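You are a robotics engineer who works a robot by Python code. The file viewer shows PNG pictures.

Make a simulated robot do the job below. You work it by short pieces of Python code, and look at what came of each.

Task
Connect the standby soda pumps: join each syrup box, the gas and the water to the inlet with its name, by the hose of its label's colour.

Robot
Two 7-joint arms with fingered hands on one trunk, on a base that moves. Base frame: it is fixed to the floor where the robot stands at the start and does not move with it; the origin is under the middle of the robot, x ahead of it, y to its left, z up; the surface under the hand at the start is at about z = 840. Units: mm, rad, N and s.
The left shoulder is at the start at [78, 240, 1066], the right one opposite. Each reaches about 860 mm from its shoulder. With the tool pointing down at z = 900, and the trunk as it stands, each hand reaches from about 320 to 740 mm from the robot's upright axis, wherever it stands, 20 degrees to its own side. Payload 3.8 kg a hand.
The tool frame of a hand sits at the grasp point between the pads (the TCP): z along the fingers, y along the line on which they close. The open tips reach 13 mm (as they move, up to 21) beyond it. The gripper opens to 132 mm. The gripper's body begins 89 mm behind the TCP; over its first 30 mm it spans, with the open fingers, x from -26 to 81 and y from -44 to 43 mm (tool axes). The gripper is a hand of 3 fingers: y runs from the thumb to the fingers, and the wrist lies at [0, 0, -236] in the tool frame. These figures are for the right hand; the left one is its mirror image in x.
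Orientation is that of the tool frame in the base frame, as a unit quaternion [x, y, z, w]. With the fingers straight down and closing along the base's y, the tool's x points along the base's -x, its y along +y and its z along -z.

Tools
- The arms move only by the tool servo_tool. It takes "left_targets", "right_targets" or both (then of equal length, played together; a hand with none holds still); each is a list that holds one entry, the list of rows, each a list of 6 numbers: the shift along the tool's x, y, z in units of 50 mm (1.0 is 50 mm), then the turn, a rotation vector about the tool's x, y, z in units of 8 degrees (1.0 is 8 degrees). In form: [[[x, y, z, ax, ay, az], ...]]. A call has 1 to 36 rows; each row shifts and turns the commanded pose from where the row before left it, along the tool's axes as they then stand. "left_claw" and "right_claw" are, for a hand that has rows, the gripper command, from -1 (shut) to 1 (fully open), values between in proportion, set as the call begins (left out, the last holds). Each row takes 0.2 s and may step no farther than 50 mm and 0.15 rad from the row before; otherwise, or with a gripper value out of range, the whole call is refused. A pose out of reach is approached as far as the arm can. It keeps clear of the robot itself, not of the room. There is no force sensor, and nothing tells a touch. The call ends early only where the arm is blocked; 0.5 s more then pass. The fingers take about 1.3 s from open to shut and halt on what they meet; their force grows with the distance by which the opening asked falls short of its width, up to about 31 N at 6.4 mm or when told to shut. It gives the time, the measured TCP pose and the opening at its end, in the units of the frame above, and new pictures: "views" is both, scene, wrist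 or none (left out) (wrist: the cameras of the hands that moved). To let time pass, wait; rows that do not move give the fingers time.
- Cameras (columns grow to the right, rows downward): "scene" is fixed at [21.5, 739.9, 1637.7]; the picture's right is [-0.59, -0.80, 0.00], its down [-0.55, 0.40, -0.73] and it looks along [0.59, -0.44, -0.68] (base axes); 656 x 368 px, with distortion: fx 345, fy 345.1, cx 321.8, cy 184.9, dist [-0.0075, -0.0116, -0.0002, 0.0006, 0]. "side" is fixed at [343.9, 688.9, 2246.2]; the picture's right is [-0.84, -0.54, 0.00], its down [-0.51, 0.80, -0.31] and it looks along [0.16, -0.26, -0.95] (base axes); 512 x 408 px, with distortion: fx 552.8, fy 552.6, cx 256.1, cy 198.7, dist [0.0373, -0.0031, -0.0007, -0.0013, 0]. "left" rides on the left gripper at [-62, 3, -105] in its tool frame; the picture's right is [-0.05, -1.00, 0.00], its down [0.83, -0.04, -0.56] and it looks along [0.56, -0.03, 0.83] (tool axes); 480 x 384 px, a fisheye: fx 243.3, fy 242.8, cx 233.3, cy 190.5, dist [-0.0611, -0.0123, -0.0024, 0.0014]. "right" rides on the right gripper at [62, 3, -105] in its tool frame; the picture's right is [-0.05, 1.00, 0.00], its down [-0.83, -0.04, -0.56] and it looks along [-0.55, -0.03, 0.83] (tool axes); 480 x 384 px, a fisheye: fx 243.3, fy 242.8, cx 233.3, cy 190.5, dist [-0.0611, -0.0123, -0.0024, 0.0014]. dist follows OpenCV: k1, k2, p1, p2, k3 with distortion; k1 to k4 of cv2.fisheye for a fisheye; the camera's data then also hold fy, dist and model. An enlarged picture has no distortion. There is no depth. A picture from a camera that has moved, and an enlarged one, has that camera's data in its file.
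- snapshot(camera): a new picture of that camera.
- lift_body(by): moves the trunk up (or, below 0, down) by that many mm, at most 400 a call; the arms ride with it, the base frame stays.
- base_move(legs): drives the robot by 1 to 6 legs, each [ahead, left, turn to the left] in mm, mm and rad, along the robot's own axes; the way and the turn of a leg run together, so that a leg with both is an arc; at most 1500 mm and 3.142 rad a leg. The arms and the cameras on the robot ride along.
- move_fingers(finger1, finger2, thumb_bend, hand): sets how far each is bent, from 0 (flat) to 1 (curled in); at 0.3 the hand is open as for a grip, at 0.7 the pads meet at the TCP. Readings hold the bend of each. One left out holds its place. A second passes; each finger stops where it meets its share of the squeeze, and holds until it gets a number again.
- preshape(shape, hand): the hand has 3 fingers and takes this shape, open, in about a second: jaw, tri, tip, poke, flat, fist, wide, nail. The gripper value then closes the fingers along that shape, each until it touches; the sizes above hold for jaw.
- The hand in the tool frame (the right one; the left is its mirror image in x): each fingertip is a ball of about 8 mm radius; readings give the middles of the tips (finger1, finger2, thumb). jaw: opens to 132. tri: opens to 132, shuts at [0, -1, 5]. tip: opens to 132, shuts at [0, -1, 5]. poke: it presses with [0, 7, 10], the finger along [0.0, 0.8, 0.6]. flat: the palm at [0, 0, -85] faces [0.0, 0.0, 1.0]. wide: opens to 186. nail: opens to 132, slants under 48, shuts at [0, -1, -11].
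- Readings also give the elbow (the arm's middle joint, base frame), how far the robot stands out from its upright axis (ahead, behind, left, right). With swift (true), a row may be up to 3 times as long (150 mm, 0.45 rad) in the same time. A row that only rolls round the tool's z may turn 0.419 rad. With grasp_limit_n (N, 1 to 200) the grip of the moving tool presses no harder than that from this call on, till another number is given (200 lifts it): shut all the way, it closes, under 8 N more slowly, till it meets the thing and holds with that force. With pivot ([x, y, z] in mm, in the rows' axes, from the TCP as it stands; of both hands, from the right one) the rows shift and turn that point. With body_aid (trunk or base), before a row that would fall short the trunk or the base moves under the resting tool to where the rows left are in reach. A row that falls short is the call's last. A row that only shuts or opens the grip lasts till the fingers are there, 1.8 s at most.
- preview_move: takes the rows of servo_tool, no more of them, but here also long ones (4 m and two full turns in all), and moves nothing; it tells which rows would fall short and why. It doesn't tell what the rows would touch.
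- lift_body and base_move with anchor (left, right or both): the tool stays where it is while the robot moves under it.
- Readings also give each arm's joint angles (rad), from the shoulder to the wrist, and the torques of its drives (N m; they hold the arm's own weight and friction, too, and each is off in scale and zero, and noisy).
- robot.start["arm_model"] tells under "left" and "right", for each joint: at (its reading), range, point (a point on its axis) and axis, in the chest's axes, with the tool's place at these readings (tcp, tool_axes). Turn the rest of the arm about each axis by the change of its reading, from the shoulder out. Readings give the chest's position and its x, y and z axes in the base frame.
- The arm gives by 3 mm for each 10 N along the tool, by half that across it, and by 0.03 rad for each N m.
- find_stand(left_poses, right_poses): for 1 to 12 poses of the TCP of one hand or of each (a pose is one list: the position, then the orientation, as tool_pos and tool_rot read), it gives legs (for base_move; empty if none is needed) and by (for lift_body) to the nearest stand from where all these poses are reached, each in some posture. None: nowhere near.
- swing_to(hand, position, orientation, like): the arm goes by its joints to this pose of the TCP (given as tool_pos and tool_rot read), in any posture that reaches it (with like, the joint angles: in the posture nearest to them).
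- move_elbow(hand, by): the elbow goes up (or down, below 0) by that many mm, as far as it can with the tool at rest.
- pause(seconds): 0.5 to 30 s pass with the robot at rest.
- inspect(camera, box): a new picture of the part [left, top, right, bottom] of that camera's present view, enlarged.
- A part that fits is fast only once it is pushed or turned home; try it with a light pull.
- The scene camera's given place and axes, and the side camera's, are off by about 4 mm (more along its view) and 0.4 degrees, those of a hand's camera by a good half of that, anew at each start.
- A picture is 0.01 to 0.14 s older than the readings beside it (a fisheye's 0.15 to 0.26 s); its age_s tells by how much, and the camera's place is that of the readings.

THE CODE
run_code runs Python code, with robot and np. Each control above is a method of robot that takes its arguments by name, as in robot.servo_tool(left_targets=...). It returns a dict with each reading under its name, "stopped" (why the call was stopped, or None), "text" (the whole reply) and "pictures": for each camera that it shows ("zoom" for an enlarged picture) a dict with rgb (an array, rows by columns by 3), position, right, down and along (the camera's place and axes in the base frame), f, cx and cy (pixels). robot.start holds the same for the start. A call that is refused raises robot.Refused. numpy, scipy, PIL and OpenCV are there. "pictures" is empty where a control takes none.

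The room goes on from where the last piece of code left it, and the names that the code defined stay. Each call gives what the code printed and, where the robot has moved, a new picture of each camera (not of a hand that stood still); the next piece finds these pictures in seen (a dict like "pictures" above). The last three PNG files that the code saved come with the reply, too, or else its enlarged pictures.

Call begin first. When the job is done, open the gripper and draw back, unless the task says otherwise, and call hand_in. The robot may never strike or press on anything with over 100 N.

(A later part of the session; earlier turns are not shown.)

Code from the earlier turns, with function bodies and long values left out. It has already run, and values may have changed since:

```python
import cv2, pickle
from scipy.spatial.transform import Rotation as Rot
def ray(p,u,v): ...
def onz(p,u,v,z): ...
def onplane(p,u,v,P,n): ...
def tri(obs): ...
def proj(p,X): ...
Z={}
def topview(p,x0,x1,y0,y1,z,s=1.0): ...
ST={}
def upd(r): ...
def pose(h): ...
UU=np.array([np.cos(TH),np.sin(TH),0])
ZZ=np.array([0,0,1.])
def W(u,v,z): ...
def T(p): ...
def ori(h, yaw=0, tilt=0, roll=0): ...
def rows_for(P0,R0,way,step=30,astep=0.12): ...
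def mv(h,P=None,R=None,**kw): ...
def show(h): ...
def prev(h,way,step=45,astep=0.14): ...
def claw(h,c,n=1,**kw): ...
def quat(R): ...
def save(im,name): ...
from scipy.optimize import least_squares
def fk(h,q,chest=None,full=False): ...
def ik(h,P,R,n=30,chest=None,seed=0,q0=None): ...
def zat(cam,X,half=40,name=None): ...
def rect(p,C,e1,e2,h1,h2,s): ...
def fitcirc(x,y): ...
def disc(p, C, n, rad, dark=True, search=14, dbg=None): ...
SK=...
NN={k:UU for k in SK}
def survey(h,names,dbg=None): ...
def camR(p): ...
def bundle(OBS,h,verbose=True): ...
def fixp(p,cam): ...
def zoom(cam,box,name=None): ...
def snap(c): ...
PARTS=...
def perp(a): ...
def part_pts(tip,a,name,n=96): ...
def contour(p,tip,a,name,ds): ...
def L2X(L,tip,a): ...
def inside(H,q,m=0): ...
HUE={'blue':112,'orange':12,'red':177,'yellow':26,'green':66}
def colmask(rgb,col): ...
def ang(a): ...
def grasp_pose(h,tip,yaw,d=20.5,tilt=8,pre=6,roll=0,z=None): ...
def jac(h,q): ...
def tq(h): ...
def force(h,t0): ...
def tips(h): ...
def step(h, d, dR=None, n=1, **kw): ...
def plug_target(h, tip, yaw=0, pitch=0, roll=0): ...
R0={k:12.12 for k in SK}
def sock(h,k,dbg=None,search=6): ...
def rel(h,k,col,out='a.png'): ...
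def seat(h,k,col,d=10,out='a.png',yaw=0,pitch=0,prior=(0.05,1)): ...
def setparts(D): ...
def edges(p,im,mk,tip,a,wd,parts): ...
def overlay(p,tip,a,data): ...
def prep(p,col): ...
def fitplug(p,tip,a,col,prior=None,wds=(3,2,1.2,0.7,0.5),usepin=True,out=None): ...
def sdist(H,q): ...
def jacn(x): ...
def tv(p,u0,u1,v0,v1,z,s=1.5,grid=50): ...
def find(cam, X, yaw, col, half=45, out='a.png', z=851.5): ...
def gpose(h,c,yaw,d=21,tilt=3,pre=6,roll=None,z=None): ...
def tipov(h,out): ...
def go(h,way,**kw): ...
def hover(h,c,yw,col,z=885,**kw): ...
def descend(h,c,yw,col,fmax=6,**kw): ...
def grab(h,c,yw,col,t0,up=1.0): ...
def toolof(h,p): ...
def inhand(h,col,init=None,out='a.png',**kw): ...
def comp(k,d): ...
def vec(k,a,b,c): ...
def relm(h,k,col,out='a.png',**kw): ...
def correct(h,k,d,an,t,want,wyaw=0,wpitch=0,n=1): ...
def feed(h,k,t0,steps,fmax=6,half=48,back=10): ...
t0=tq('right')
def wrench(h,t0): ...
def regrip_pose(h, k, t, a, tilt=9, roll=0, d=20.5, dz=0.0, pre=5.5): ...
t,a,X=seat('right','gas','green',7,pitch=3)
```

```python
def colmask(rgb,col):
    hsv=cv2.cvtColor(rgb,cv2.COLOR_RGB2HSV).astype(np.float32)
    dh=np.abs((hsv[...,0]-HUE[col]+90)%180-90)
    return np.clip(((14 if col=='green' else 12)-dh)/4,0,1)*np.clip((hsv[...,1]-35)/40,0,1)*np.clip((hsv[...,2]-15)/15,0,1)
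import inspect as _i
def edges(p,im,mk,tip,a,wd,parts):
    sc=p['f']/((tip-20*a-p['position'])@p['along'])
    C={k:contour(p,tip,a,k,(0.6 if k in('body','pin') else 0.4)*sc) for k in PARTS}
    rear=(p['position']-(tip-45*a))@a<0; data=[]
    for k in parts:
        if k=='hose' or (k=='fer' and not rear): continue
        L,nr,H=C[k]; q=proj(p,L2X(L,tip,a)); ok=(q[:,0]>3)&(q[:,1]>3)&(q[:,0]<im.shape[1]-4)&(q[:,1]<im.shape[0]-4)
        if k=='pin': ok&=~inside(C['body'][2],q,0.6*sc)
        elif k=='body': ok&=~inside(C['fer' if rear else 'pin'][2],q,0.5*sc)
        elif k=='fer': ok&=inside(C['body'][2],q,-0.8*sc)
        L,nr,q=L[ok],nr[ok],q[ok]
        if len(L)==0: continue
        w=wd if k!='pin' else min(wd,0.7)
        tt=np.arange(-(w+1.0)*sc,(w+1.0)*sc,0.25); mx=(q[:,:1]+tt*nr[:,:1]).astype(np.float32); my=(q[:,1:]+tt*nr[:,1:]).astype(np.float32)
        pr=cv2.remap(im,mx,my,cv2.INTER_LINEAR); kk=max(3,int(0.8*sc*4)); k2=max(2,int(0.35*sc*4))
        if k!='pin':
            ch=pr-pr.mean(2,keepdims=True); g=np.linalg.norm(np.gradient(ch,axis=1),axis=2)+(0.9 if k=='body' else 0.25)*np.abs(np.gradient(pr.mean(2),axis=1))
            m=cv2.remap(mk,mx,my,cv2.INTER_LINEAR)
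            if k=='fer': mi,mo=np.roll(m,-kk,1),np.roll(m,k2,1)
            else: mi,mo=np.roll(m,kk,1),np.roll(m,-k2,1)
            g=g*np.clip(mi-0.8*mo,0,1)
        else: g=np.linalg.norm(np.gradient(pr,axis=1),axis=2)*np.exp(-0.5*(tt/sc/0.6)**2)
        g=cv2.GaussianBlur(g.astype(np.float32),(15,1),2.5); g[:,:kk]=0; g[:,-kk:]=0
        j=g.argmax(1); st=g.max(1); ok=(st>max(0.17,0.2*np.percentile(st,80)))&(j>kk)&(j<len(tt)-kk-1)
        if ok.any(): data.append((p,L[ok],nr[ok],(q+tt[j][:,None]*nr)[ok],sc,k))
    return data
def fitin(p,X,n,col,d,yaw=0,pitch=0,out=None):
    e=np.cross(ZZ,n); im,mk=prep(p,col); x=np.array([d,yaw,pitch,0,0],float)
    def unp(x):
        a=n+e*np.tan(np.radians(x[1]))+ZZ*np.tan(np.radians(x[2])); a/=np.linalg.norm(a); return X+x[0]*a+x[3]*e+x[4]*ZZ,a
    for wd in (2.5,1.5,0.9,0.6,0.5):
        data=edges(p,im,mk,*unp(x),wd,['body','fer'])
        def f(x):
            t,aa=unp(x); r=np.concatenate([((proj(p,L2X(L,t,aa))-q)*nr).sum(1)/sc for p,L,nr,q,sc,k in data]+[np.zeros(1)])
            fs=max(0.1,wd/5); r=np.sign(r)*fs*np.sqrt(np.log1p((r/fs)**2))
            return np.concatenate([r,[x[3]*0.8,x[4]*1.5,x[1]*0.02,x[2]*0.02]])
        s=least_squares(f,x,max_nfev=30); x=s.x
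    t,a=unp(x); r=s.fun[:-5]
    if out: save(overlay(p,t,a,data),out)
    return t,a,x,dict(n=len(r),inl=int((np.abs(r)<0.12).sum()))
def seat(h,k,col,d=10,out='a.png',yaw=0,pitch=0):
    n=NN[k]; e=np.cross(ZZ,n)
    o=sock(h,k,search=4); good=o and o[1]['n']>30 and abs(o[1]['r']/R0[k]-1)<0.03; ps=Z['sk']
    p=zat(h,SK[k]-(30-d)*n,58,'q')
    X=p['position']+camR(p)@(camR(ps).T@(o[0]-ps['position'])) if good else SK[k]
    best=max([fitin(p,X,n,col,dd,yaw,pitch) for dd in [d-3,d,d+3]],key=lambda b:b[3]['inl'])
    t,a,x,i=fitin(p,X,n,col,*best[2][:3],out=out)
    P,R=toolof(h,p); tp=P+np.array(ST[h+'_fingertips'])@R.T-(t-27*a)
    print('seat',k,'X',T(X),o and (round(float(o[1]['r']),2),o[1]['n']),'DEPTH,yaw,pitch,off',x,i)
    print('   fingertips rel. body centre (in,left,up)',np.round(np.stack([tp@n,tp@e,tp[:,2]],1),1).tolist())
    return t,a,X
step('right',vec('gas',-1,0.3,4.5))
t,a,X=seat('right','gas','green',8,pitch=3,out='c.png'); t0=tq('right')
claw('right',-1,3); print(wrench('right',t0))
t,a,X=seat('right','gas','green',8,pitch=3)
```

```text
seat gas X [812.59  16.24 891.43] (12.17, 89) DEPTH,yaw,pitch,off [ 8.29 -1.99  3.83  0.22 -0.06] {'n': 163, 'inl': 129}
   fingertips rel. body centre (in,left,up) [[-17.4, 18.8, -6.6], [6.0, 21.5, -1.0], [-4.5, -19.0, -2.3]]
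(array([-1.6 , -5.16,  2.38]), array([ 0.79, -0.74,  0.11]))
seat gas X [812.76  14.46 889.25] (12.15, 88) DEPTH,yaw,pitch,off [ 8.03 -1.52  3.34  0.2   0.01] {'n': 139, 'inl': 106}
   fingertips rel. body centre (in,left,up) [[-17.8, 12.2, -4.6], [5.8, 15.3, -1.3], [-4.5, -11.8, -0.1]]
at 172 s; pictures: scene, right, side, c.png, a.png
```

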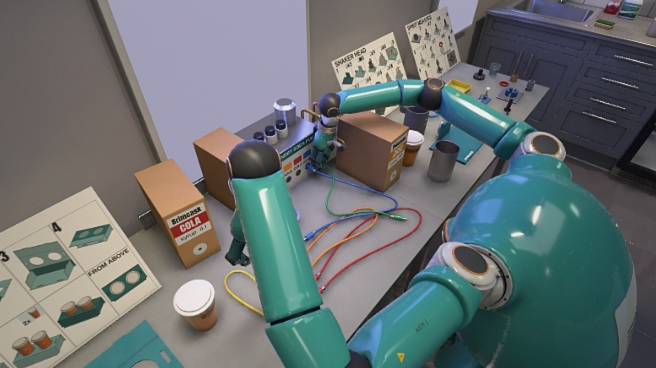

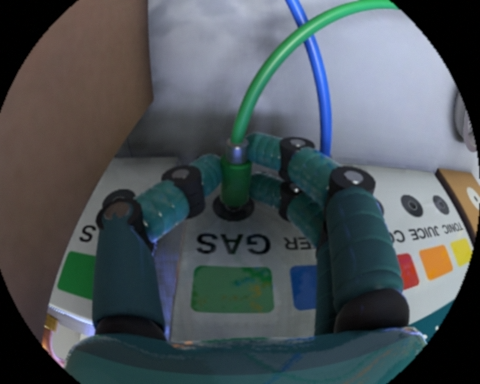

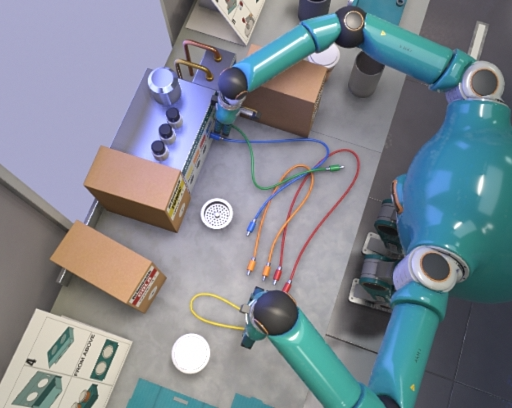

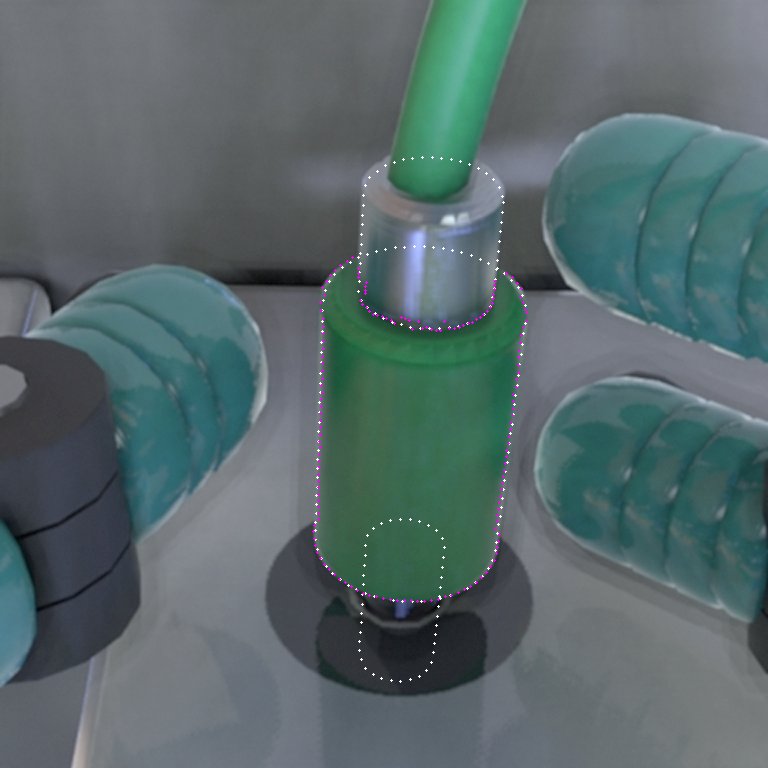

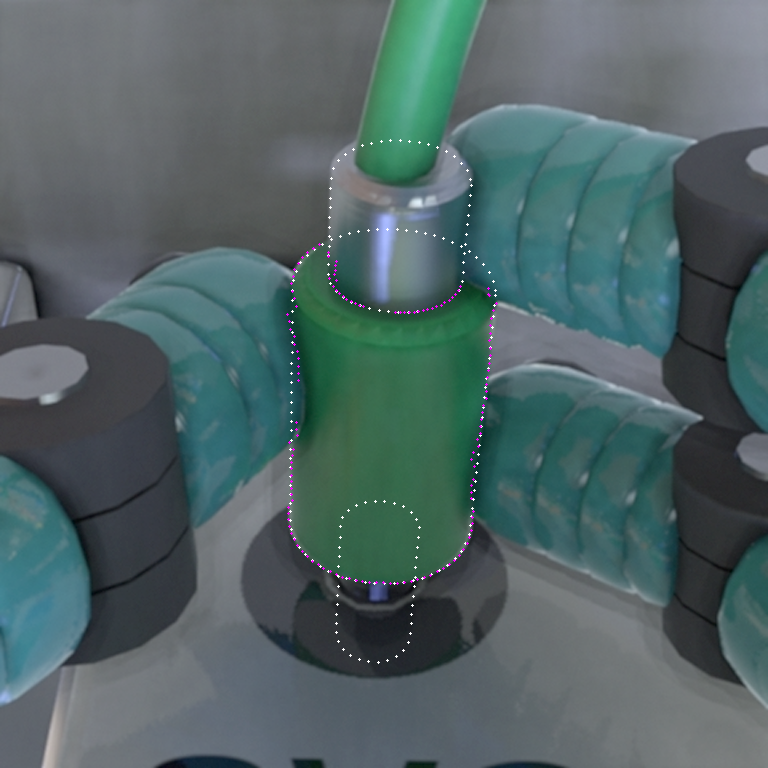

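```python
def push(h,k,col,t0,steps,fmax=15,d=8):
    for s_ in steps:
        step(h,vec(k,*s_)); F=comp(k,W(*force(h,t0))); print(T(pose(h)[0]),'F',F,'w',ST[h+'_gripper_width'])
        if F[0]>fmax: break
    return seat(h,k,col,d)
t,a,X=push('right','gas','green',t0,[(2,0,1),(2,0,0.5),(2,0,0),(2,0,0)],fmax=12,d=10)
```

```text
[787.1   18.96 891.  ] F [ 5.5  -2.92  2.72] w 10.3
[786.33  18.73 893.3 ] F [ 7.38 -2.47  5.34] w 10.1
[788.13  18.52 892.1 ] F [11.07 -1.78  4.88] w 10.1
[788.7  18.8 892.3] F [13.81 -0.97  3.87] w 10.1
seat gas X [811.08  15.45 889.6 ] (12.35, 79) DEPTH,yaw,pitch,off [ 9.9  -2.12  1.19  0.22  0.01] {'n': 125, 'inl': 93}
   fingertips rel. body centre (in,left,up) [[-17.4, 11.6, -4.8], [6.1, 14.7, -1.7], [-4.4, -11.6, -0.7]]
at 174 s; pictures: scene, side, a.png
```

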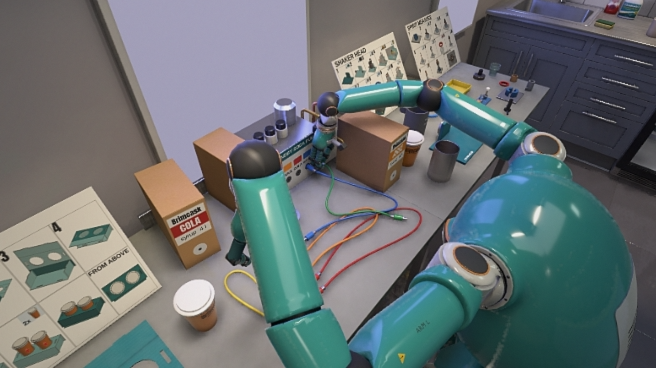

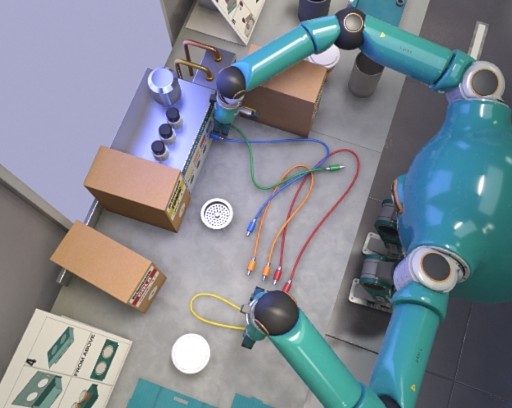

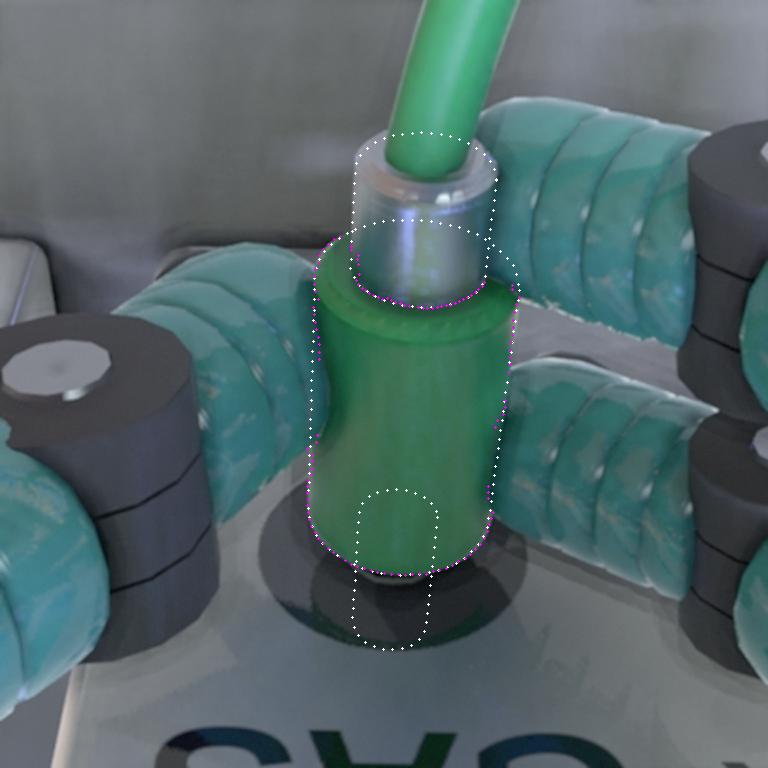

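```python
t,a,X=push('right','gas','green',t0,[(0,-1.0,-0.5),(1.5,0,0),(1.5,0,0)],fmax=20,d=12)
```

```text
[789.28  19.07 891.5 ] F [14.09 -2.51  3.79] w 10.1
[793.13  18.4  891.6 ] F [11.44 -2.51  2.92] w 10.2
[793.46  18.53 891.5 ] F [12.36 -2.1   2.56] w 10.2
seat gas X [812.14  15.1  890.42] (12.22, 73) DEPTH,yaw,pitch,off [13.76 -1.91  2.11  0.15 -0.04] {'n': 126, 'inl': 98}
   fingertips rel. body centre (in,left,up) [[-17.2, 11.7, -5.2], [6.3, 14.8, -2.0], [-4.2, -11.5, -1.1]]
at 176 s; pictures: scene, right, side, a.png
```

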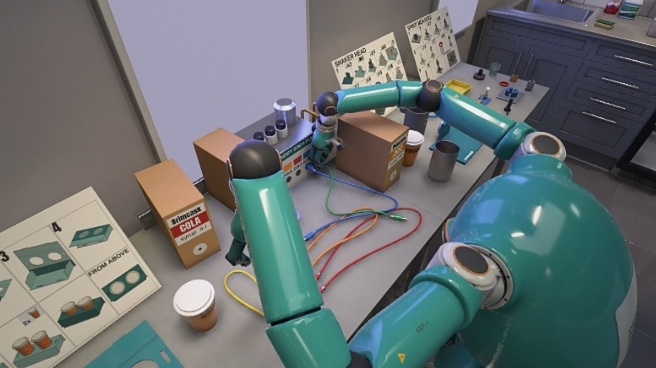

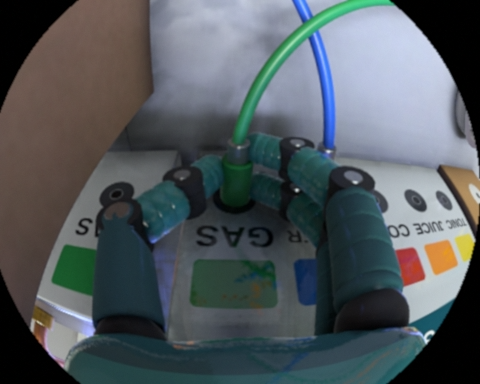

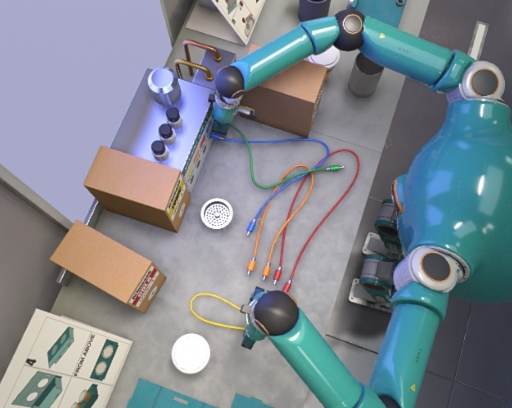

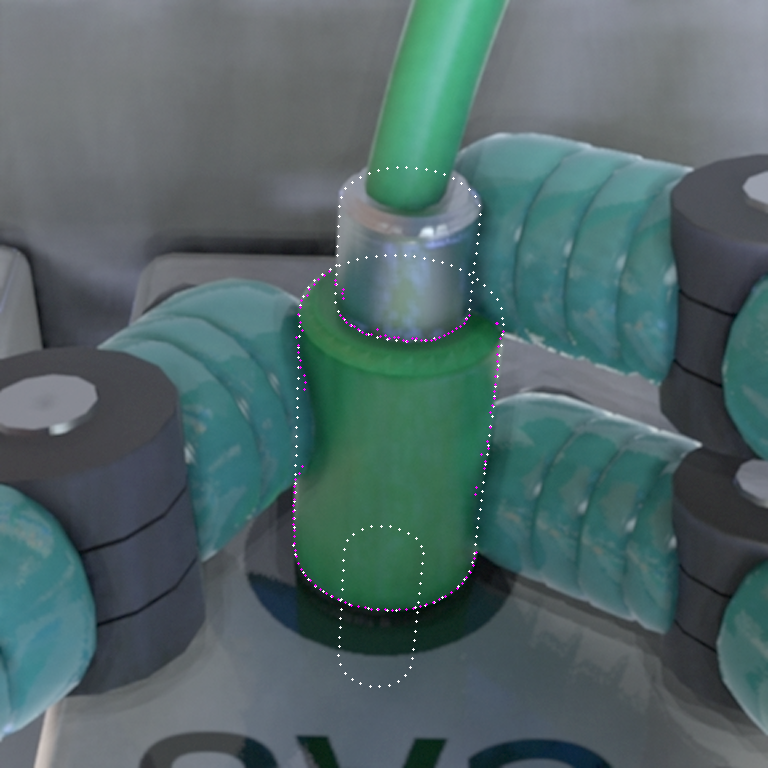

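```python
t,a,X=push('right','gas','green',t0,[(1.5,0,0),(1.5,0,0)],fmax=18,d=13); import shutil; shutil.copy('a.png','c.png')
def tug(h,k,col,t0,fmin=-4):
    for s_ in [4,3,2,2,1.5,1.5,1.5,1.5]:
        step(h,vec(k,-s_,0,0)); F=comp(k,W(*force(h,t0))); print('  tug',T(pose(h)[0]),F)
        if F[0]<fmin: break
    seat(h,k,col,13,out='b.png')
    step(h,vec(k,2,0,0)); claw(h,-0.64,3)
tug('right','gas','green',t0)
step('right',vec('gas',-2,3,35),n=3)
t,a,X=seat('right','gas','green',13)
```

```text
[793.66  18.48 891.6 ] F [15.94 -1.86  4.8 ] w 10.2
[793.63  18.38 891.1 ] F [19.99 -1.59  3.96] w 10.2
seat gas X [811.31  14.44 890.71] (12.33, 64) DEPTH,yaw,pitch,off [14.32 -1.89  2.02  0.19 -0.03] {'n': 130, 'inl': 107}
   fingertips rel. body centre (in,left,up) [[-17.0, 11.7, -5.2], [6.5, 14.8, -2.1], [-3.9, -11.5, -1.1]]
  tug [793.4   18.23 891.1 ] [11.76 -1.85  4.34]
  tug [793.13  17.99 891.2 ] [ 5.04 -3.76  4.9 ]
  tug [791.48  17.95 891.3 ] [-1.21 -4.27  4.38]
  tug [791.3   17.59 891.3 ] [-5.51 -5.19  4.04]
seat gas X [811.63  14.25 890.95] (12.29, 73) DEPTH,yaw,pitch,off [14.41 -1.34  1.25  0.07 -0.05] {'n': 136, 'inl': 104}
   fingertips rel. body centre (in,left,up) [[-18.5, 10.6, -5.1], [5.6, 15.5, -1.5], [-5.0, -11.9, -0.9]]
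seat gas X [811.29  15.47 888.93] (12.33, 90) DEPTH,yaw,pitch,off [14.35 -0.39  2.01  0.06 -0.04] {'n': 160, 'inl': 147}
   fingertips rel. body centre (in,left,up) [[-21.1, 24.2, 31.1], [3.1, 26.6, 34.7], [-6.7, -16.4, 34.8]]
at 183 s; pictures: scene, right, side, c.png, b.png, a.png
```

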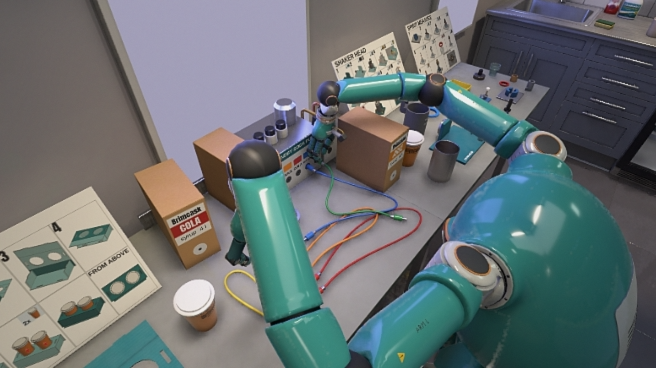

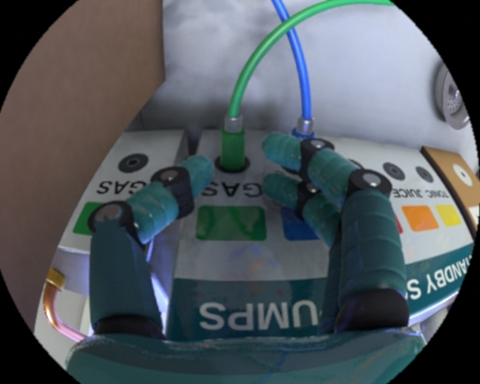

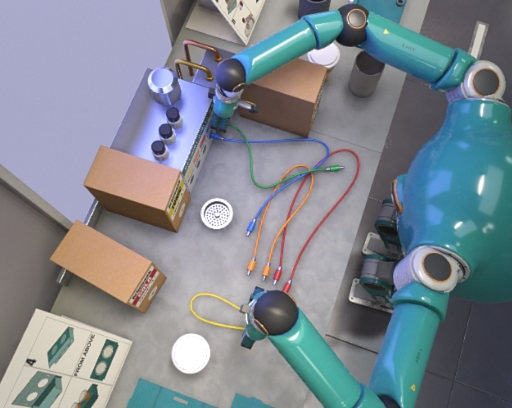

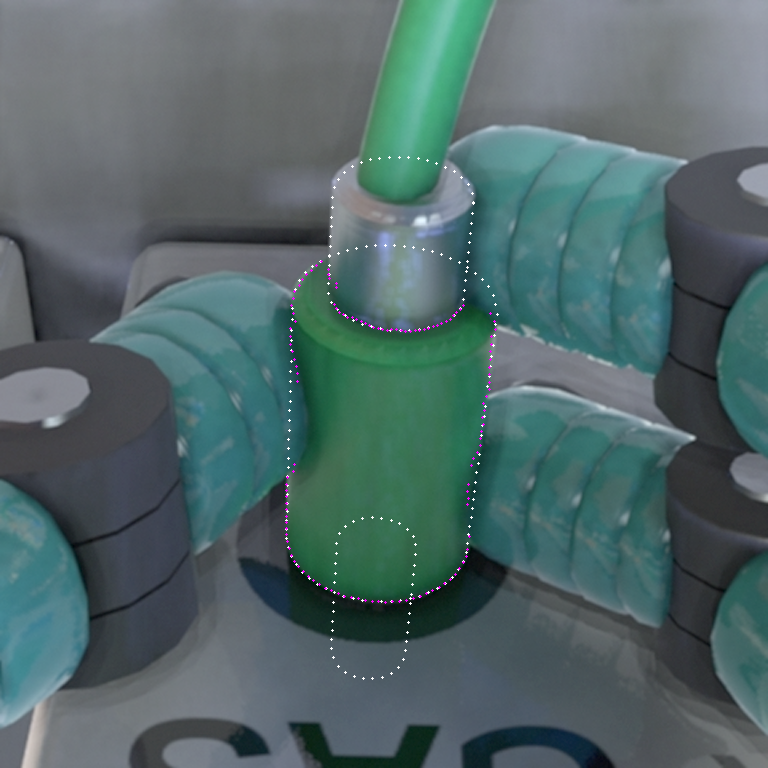

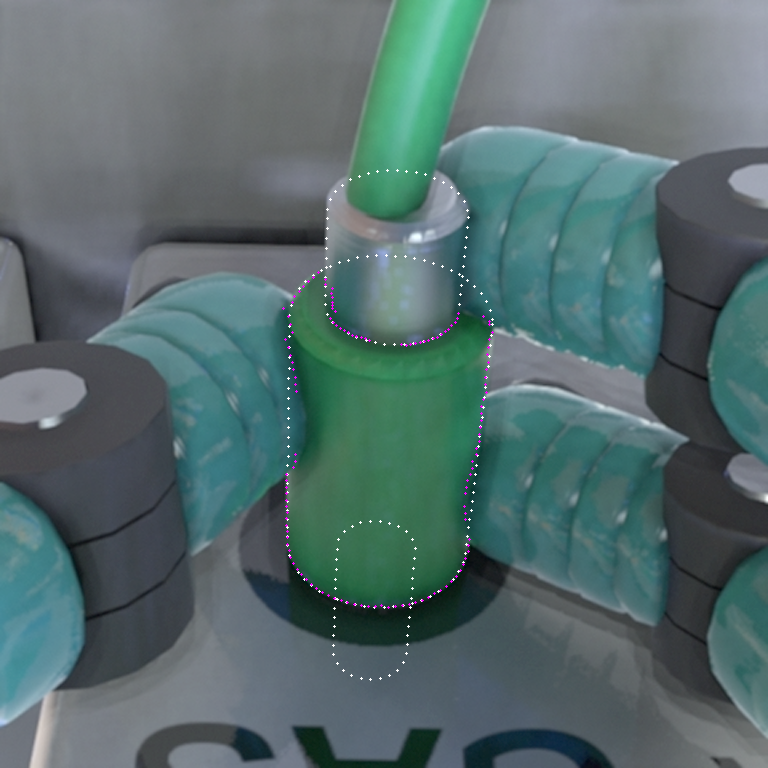

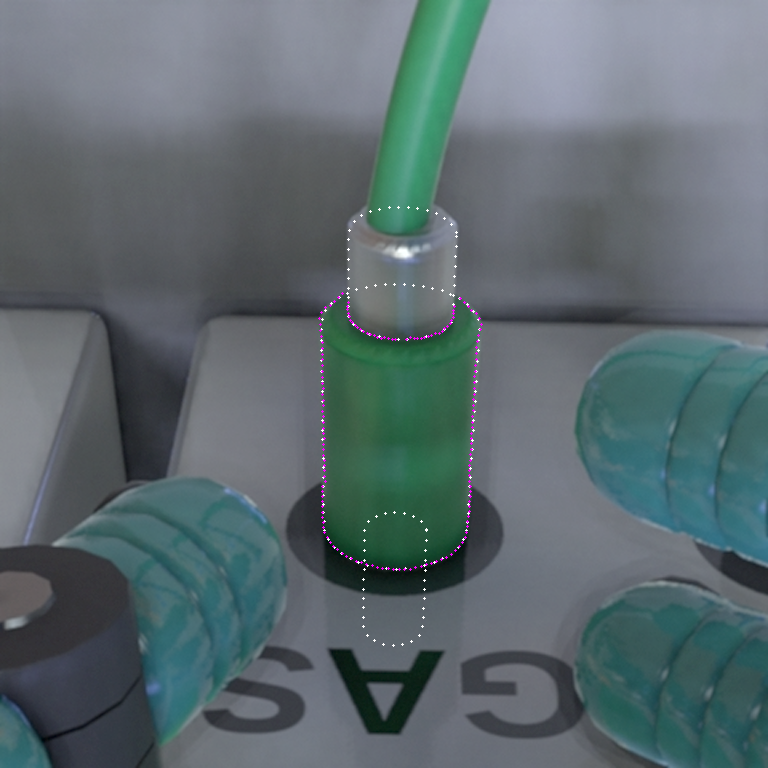

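```python
go('right',[(W(765,35,1000),ori('right',3,10)),(W(720,40,1090),ori('right',0,10)),(W(520,-70,1100),ori('right',0,0))],claw=1)
pr=snap('right'); Z['box0']=pr; save(tv(pr,330,860,-330,330,844),'a.png')
Z['side0']=zoom('side',[220,30,400,174]); Z['scene0']=zoom('scene',[320,90,470,210])
mv('right',W(475,-75,1010),ori('right',0,20))
SK['Bjuice']=W(563,-89,892); NN['Bjuice']=UU; R0['Bjuice']=19.4
dbg=[]; o=sock('right','Bjuice',dbg,search=10); print(T(o[0]),T(o[1]['X']),o[1]['r'],o[1]['n'])
pr=snap('right'); Z['box1']=pr; save(tv(pr,400,700,-250,100,842,2.5),'b.png')
```

```text
right uvz [ 520.02  -71.7  1099.5 ] zaxis [ 0.01  0.   -1.  ] w 132.0 q [ 2.56  1.24 -1.35  1.96  2.23 -1.75 -0.22] elb [ 432.77 -349.64 1261.  ]
right uvz [ 475.86  -75.03 1009.8 ] zaxis [ 0.33 -0.01 -0.94] w 132.0 q [ 1.94  1.02 -0.63  2.51  1.86 -2.01  0.36] elb [ 503.19 -332.43 1130.6 ]
[565.87 -89.4  887.32] [563.   -89.18 890.53] 19.09520278316351 120
at 189 s; pictures: scene, right, side, a.png, b.png
```

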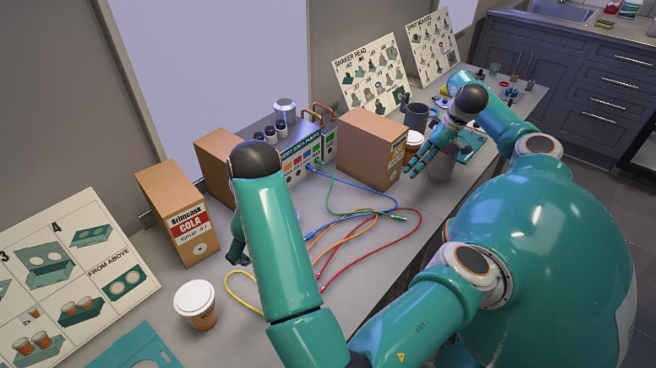

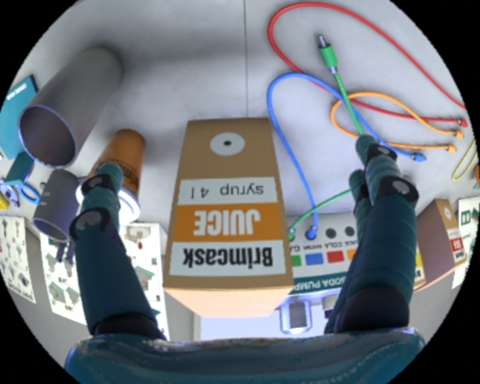

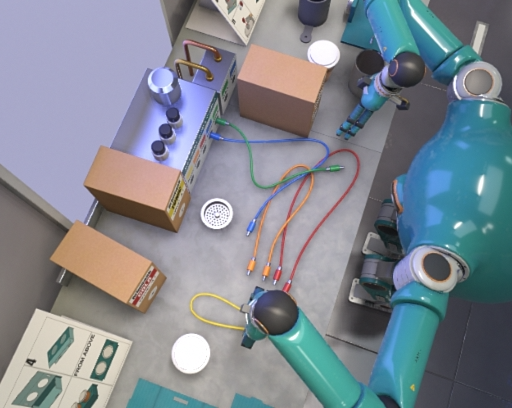

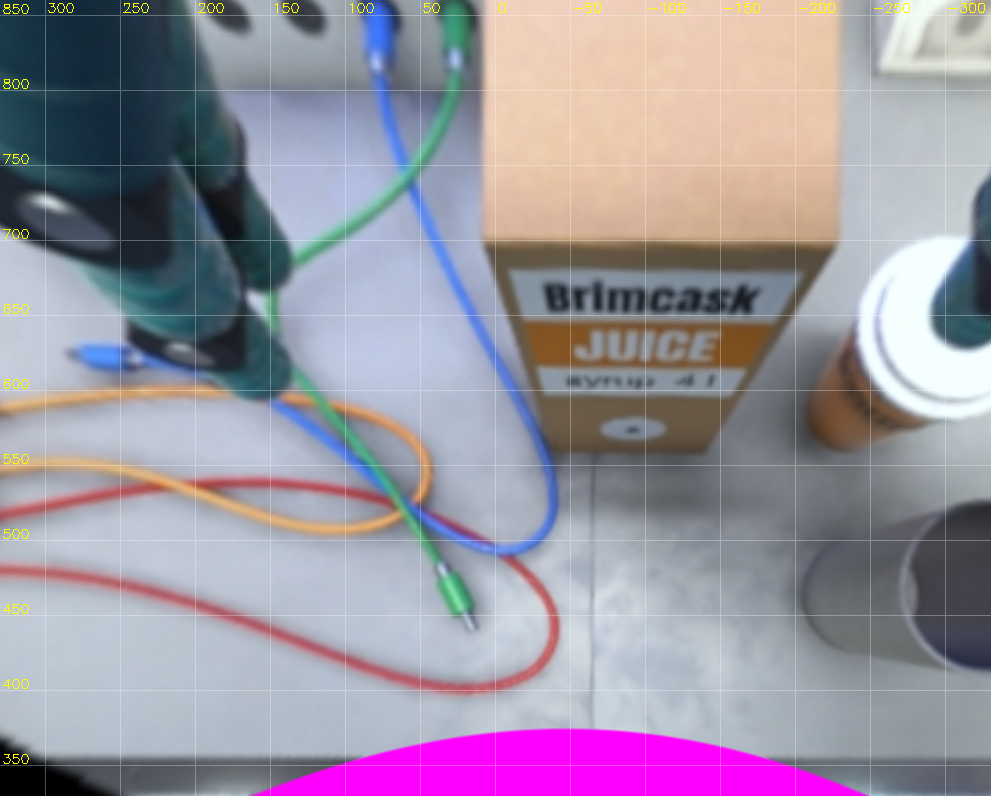

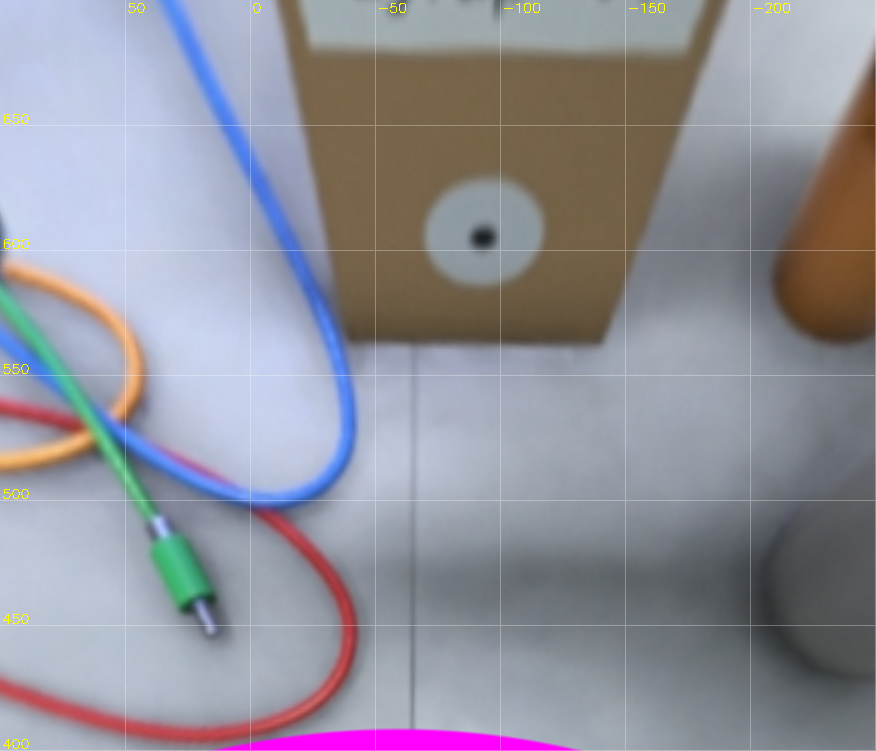

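```python
go('right',[(W(490,-80,1090),ori('right',0,10)),(W(660,-90,1095),ori('right',0,0))])
t0=tq('right')
mv('right',W(660,-90,1018),ori('right',0,0),step=12); print(force('right',t0))
t0=tq('right')
claw('right',-1,3); print(ST['right_gripper_width'],ST['right_fingertips'],force('right',t0))
for i in range(4):
    step('right',[0,0,3]); print(T(pose('right')[0]),force('right',t0),ST['right_gripper_width'])
save(zoom('scene',[320,60,480,210])['rgb'],'a.png')
```

```text
right uvz [ 659.72  -91.49 1097.9 ] zaxis [ 0.  0. -1.] w 132.0 q [ 2.4   1.07 -1.33  1.46  1.99 -1.87 -0.58] elb [ 482.72 -312.04 1235.9 ]
right uvz [ 657.29  -88.68 1017.5 ] zaxis [-0. -0. -1.] w 132.0 q [ 2.25  1.1  -1.36  1.62  1.92 -1.71 -0.53] elb [ 487.62 -329.17 1202.6 ]
[-0.18 -0.52  0.1 ]
100.4 [[11.9, 58.8, 6.6], [-12.7, 58.6, 6.1], [0.5, -56.1, 5.4]] [-0.01  0.48  0.14]
[ 657.42  -89.02 1018.  ] [2.43 1.06 7.03] 99.9
[ 657.31  -88.58 1017.5 ] [ 2.74  0.66 12.26] 99.9
[ 657.41  -88.6  1017.9 ] [ 4.27 -0.22 19.52] 99.9
[ 658.29  -88.8  1018.2 ] [ 4.09 -0.92 25.64] 99.9
at 198 s; pictures: scene, right, side, a.png
```

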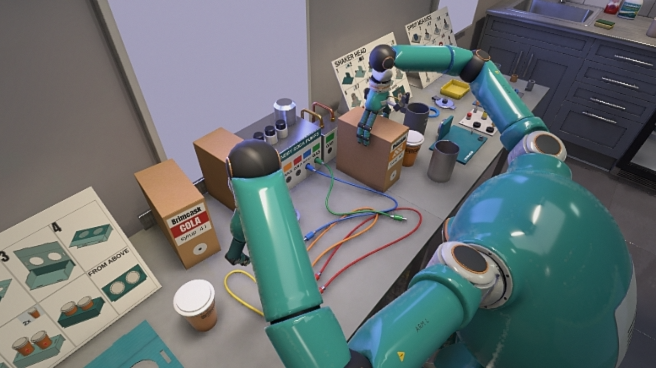

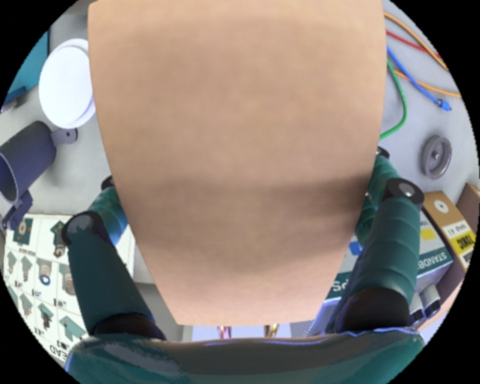

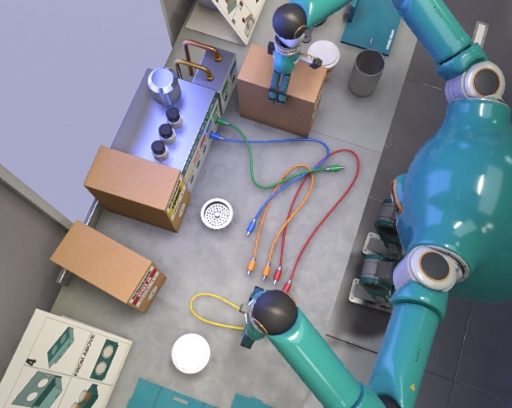

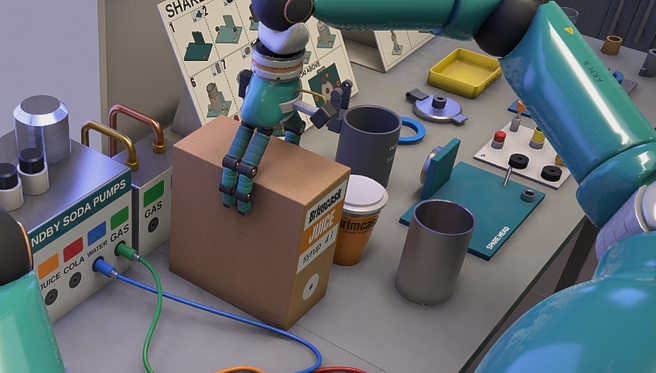

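```python
step('right',[0,0,-2])
ims=[zoom('scene',[330,95,430,195])['rgb']]
for i in range(7):
    step('right',W(-3,0,0)); F=force('right',t0); print(T(pose('right')[0]),F,ST['right_gripper_width'])
    if abs(F[0])>25: break
ims.append(zoom('scene',[330,95,430,195])['rgb'])
save(np.hstack(ims),'a.png')
```

```text
[ 658.09  -88.76 1018.2 ] [-3.03 -0.76 23.25] 99.9
[ 657.78  -88.79 1018.2 ] [-9.73 -1.14 23.29] 99.9
[ 654.15  -89.4  1018.4 ] [-10.65   0.63  22.66] 99.9
[ 651.08  -89.82 1016.6 ] [-9.33 -0.02 22.76] 99.9
[ 647.37  -89.89 1017.8 ] [-9.33 -0.18 22.14] 99.9
[ 644.58  -89.97 1017.2 ] [-9.87 -0.59 22.71] 99.9
[ 641.29  -89.12 1018.4 ] [-9.67 -0.32 22.29] 99.9
at 202 s; pictures: scene, right, side, a.png
```

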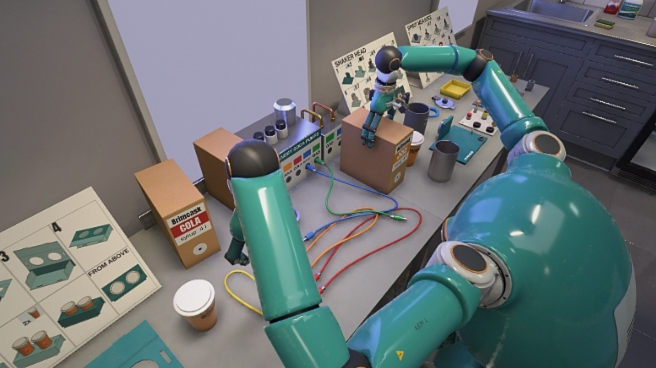

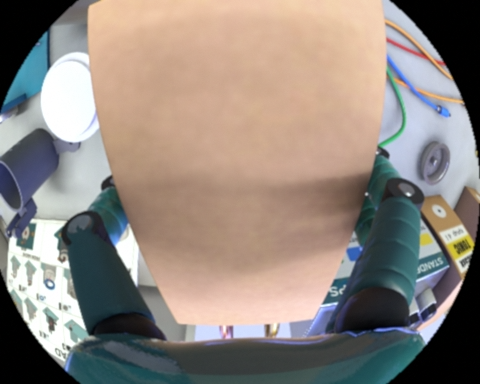

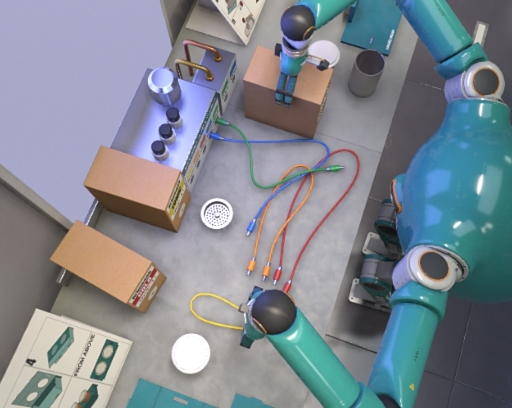

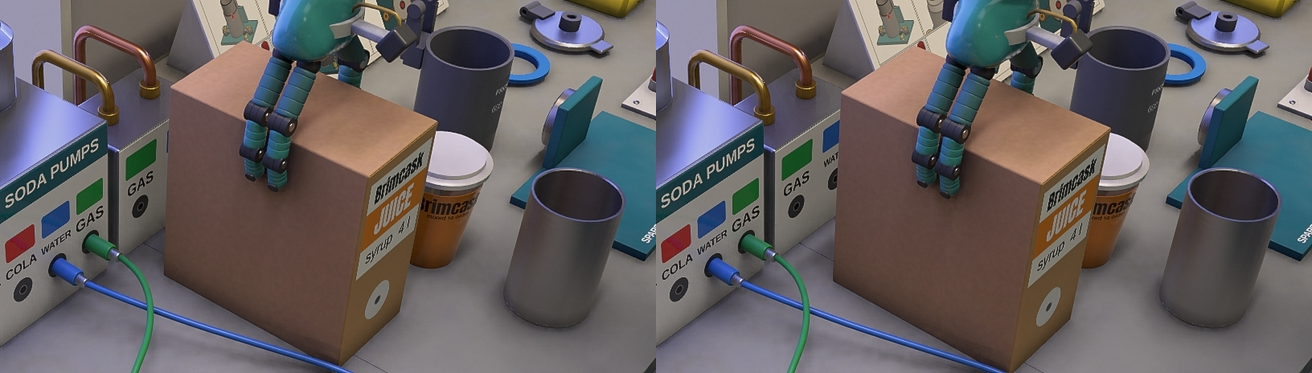

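```python
for d,n in [((-30,-9,0),5),((-30,-5,0),5),((-52,0,0),8)]:
    step('right',W(*d),n=n); F=force('right',t0); print(T(pose('right')[0]),F,ST['right_gripper_width'])
    if abs(F[0])>25: break
save(zoom('scene',[320,80,480,230])['rgb'],'a.png')
```

```text
[ 611.92  -97.78 1018.5 ] [-8.82 -1.41 22.09] 99.9
[ 581.97 -103.54 1018.8 ] [-9.09  0.39 19.  ] 99.9
[ 529.28 -104.71 1019.  ] [-8.18  0.97 19.1 ] 99.9
at 207 s; pictures: scene, right, side, a.png
```

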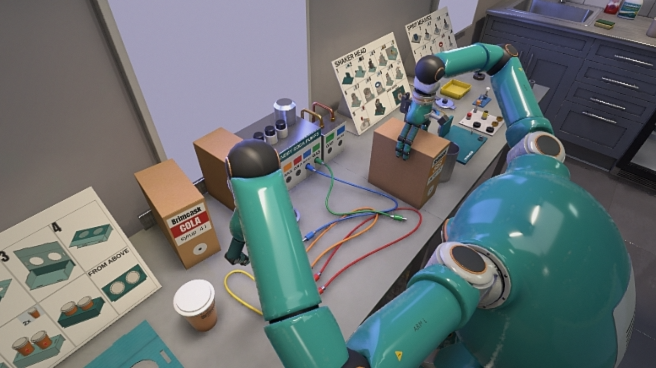

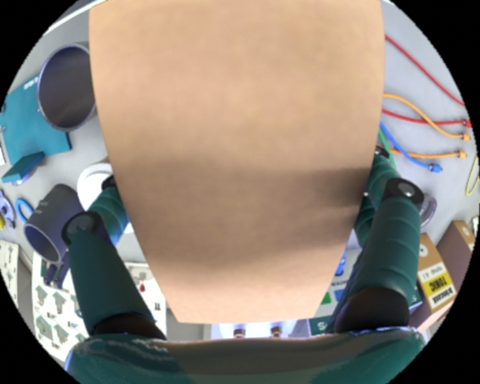

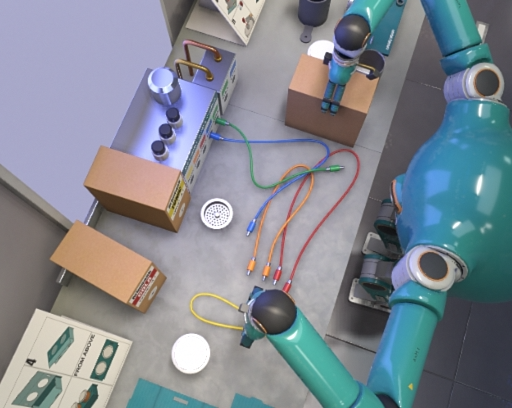

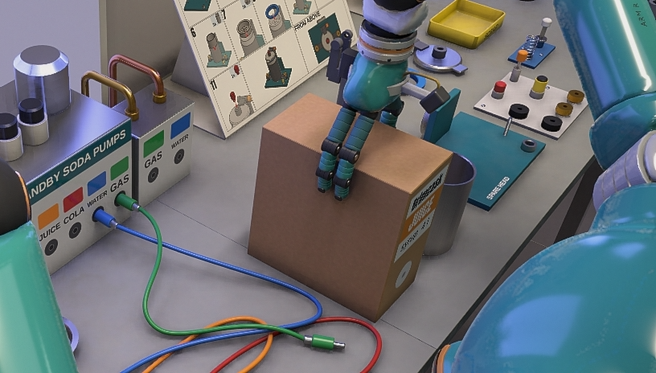

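```python
step('right',W(3,0,-8),n=2); print(force('right',t0))
claw('right',1,4)
go('right',[(W(530,-104,1085),ori('right',0,0)),(W(700,-85,1095),ori('right',0,5))])
mv('right',W(755,-80,975),ori('right',0,12),step=15)
SK['sgas']=W(812.5,-59,890); SK['swater']=W(812.5,-115,890)
for k in ['sgas','swater']:
    NN[k]=UU; R0[k]=12.2; dbg=[]; o=sock('right',k,dbg,search=14); print(k,T(o[0]),T(o[1]['X']),o[1]['r'],o[1]['n'])
    if o[1]['n']>80: SK[k]=o[0]
```

```text
[-0.26  4.61 -1.25]
right uvz [ 703.34  -85.17 1094.7 ] zaxis [ 0.08 -0.   -1.  ] w 131.9 q [ 2.37  1.   -1.32  1.33  1.87 -1.83 -0.67] elb [ 492.5 -291.3 1226.2]
right uvz [753.29 -80.71 976.  ] zaxis [ 0.21  0.   -0.98] w 131.9 q [ 2.19  1.   -1.41  1.47  1.67 -1.52 -0.62] elb [ 508.02 -304.6  1176.6 ]
sgas [812.85 -56.77 885.58] [812.5  -56.83 886.03] 12.170076724484256 120
swater [ 812.62 -117.52  885.44] [ 812.5  -117.5   885.59] 12.189889742720924 120
at 214 s; pictures: scene, right, side, 703_zoom.png, 706_zoom.png
```

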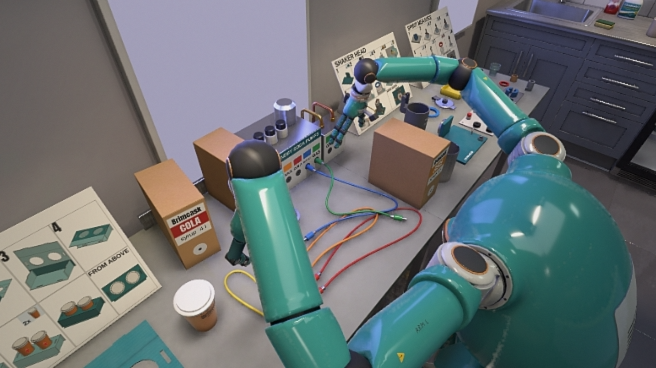

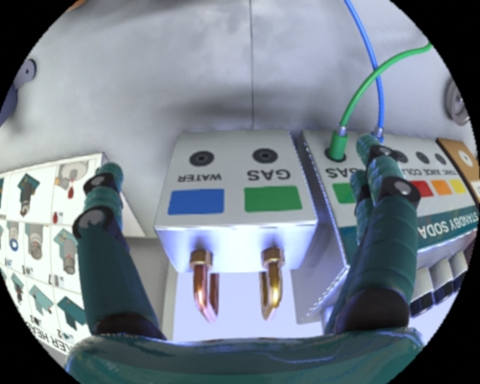

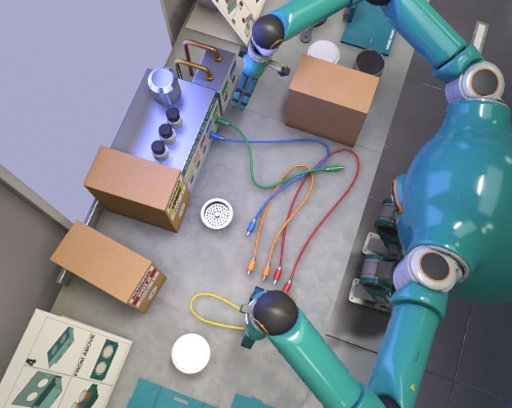

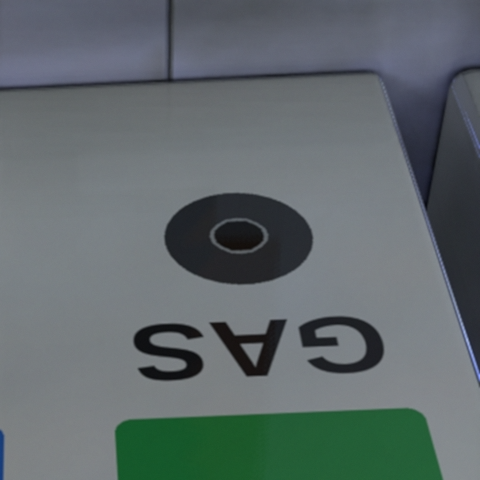

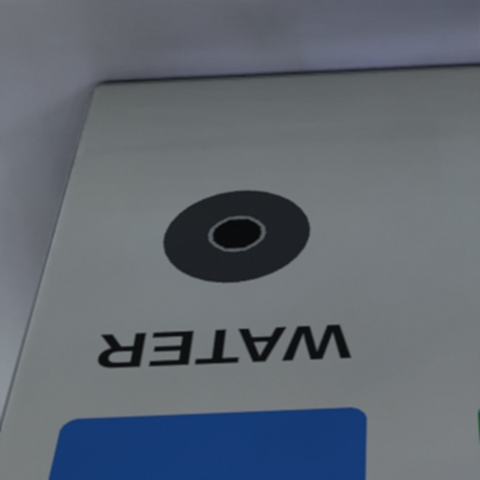

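```python
go('right',[(W(720,-60,1090),ori('right',0,5)),(W(600,60,1090),ori('right',-70,3)),(W(490,40,1000),ori('right',-149,3,3))],claw=-0.55)
c,yw=find('right',W(478,27,851),-155,'green',half=60)
c,yw=hover('right',c,yw,'green',z=890)
```

```text
right uvz [489.17  41.34 999.9 ] zaxis [-0.02 -0.07 -1.  ] w 29.2 q [ 2.67  0.86 -1.65  2.02  2.2  -1.38  2.6 ] elb [ 472.14 -235.96 1293.8 ]
found green centre [471.49  29.92 851.5 ] fit z 846.2 yaw,pitch [-153.3    -4.33] {'n': 182, 'inl': 157, 'med': 0.05}
right uvz [477.8   31.53 888.3 ] zaxis [-0.02 -0.07 -1.  ] w 29.2 q [ 2.53  0.79 -1.78  2.18  1.95 -1.16  2.73] elb [ 503.96 -222.42 1254.5 ]
found green centre [472.13  29.67 851.5 ] fit z 846.9 yaw,pitch [-151.93   -2.97] {'n': 165, 'inl': 142, 'med': 0.048}
at 221 s; pictures: scene, right, side, a.png
```

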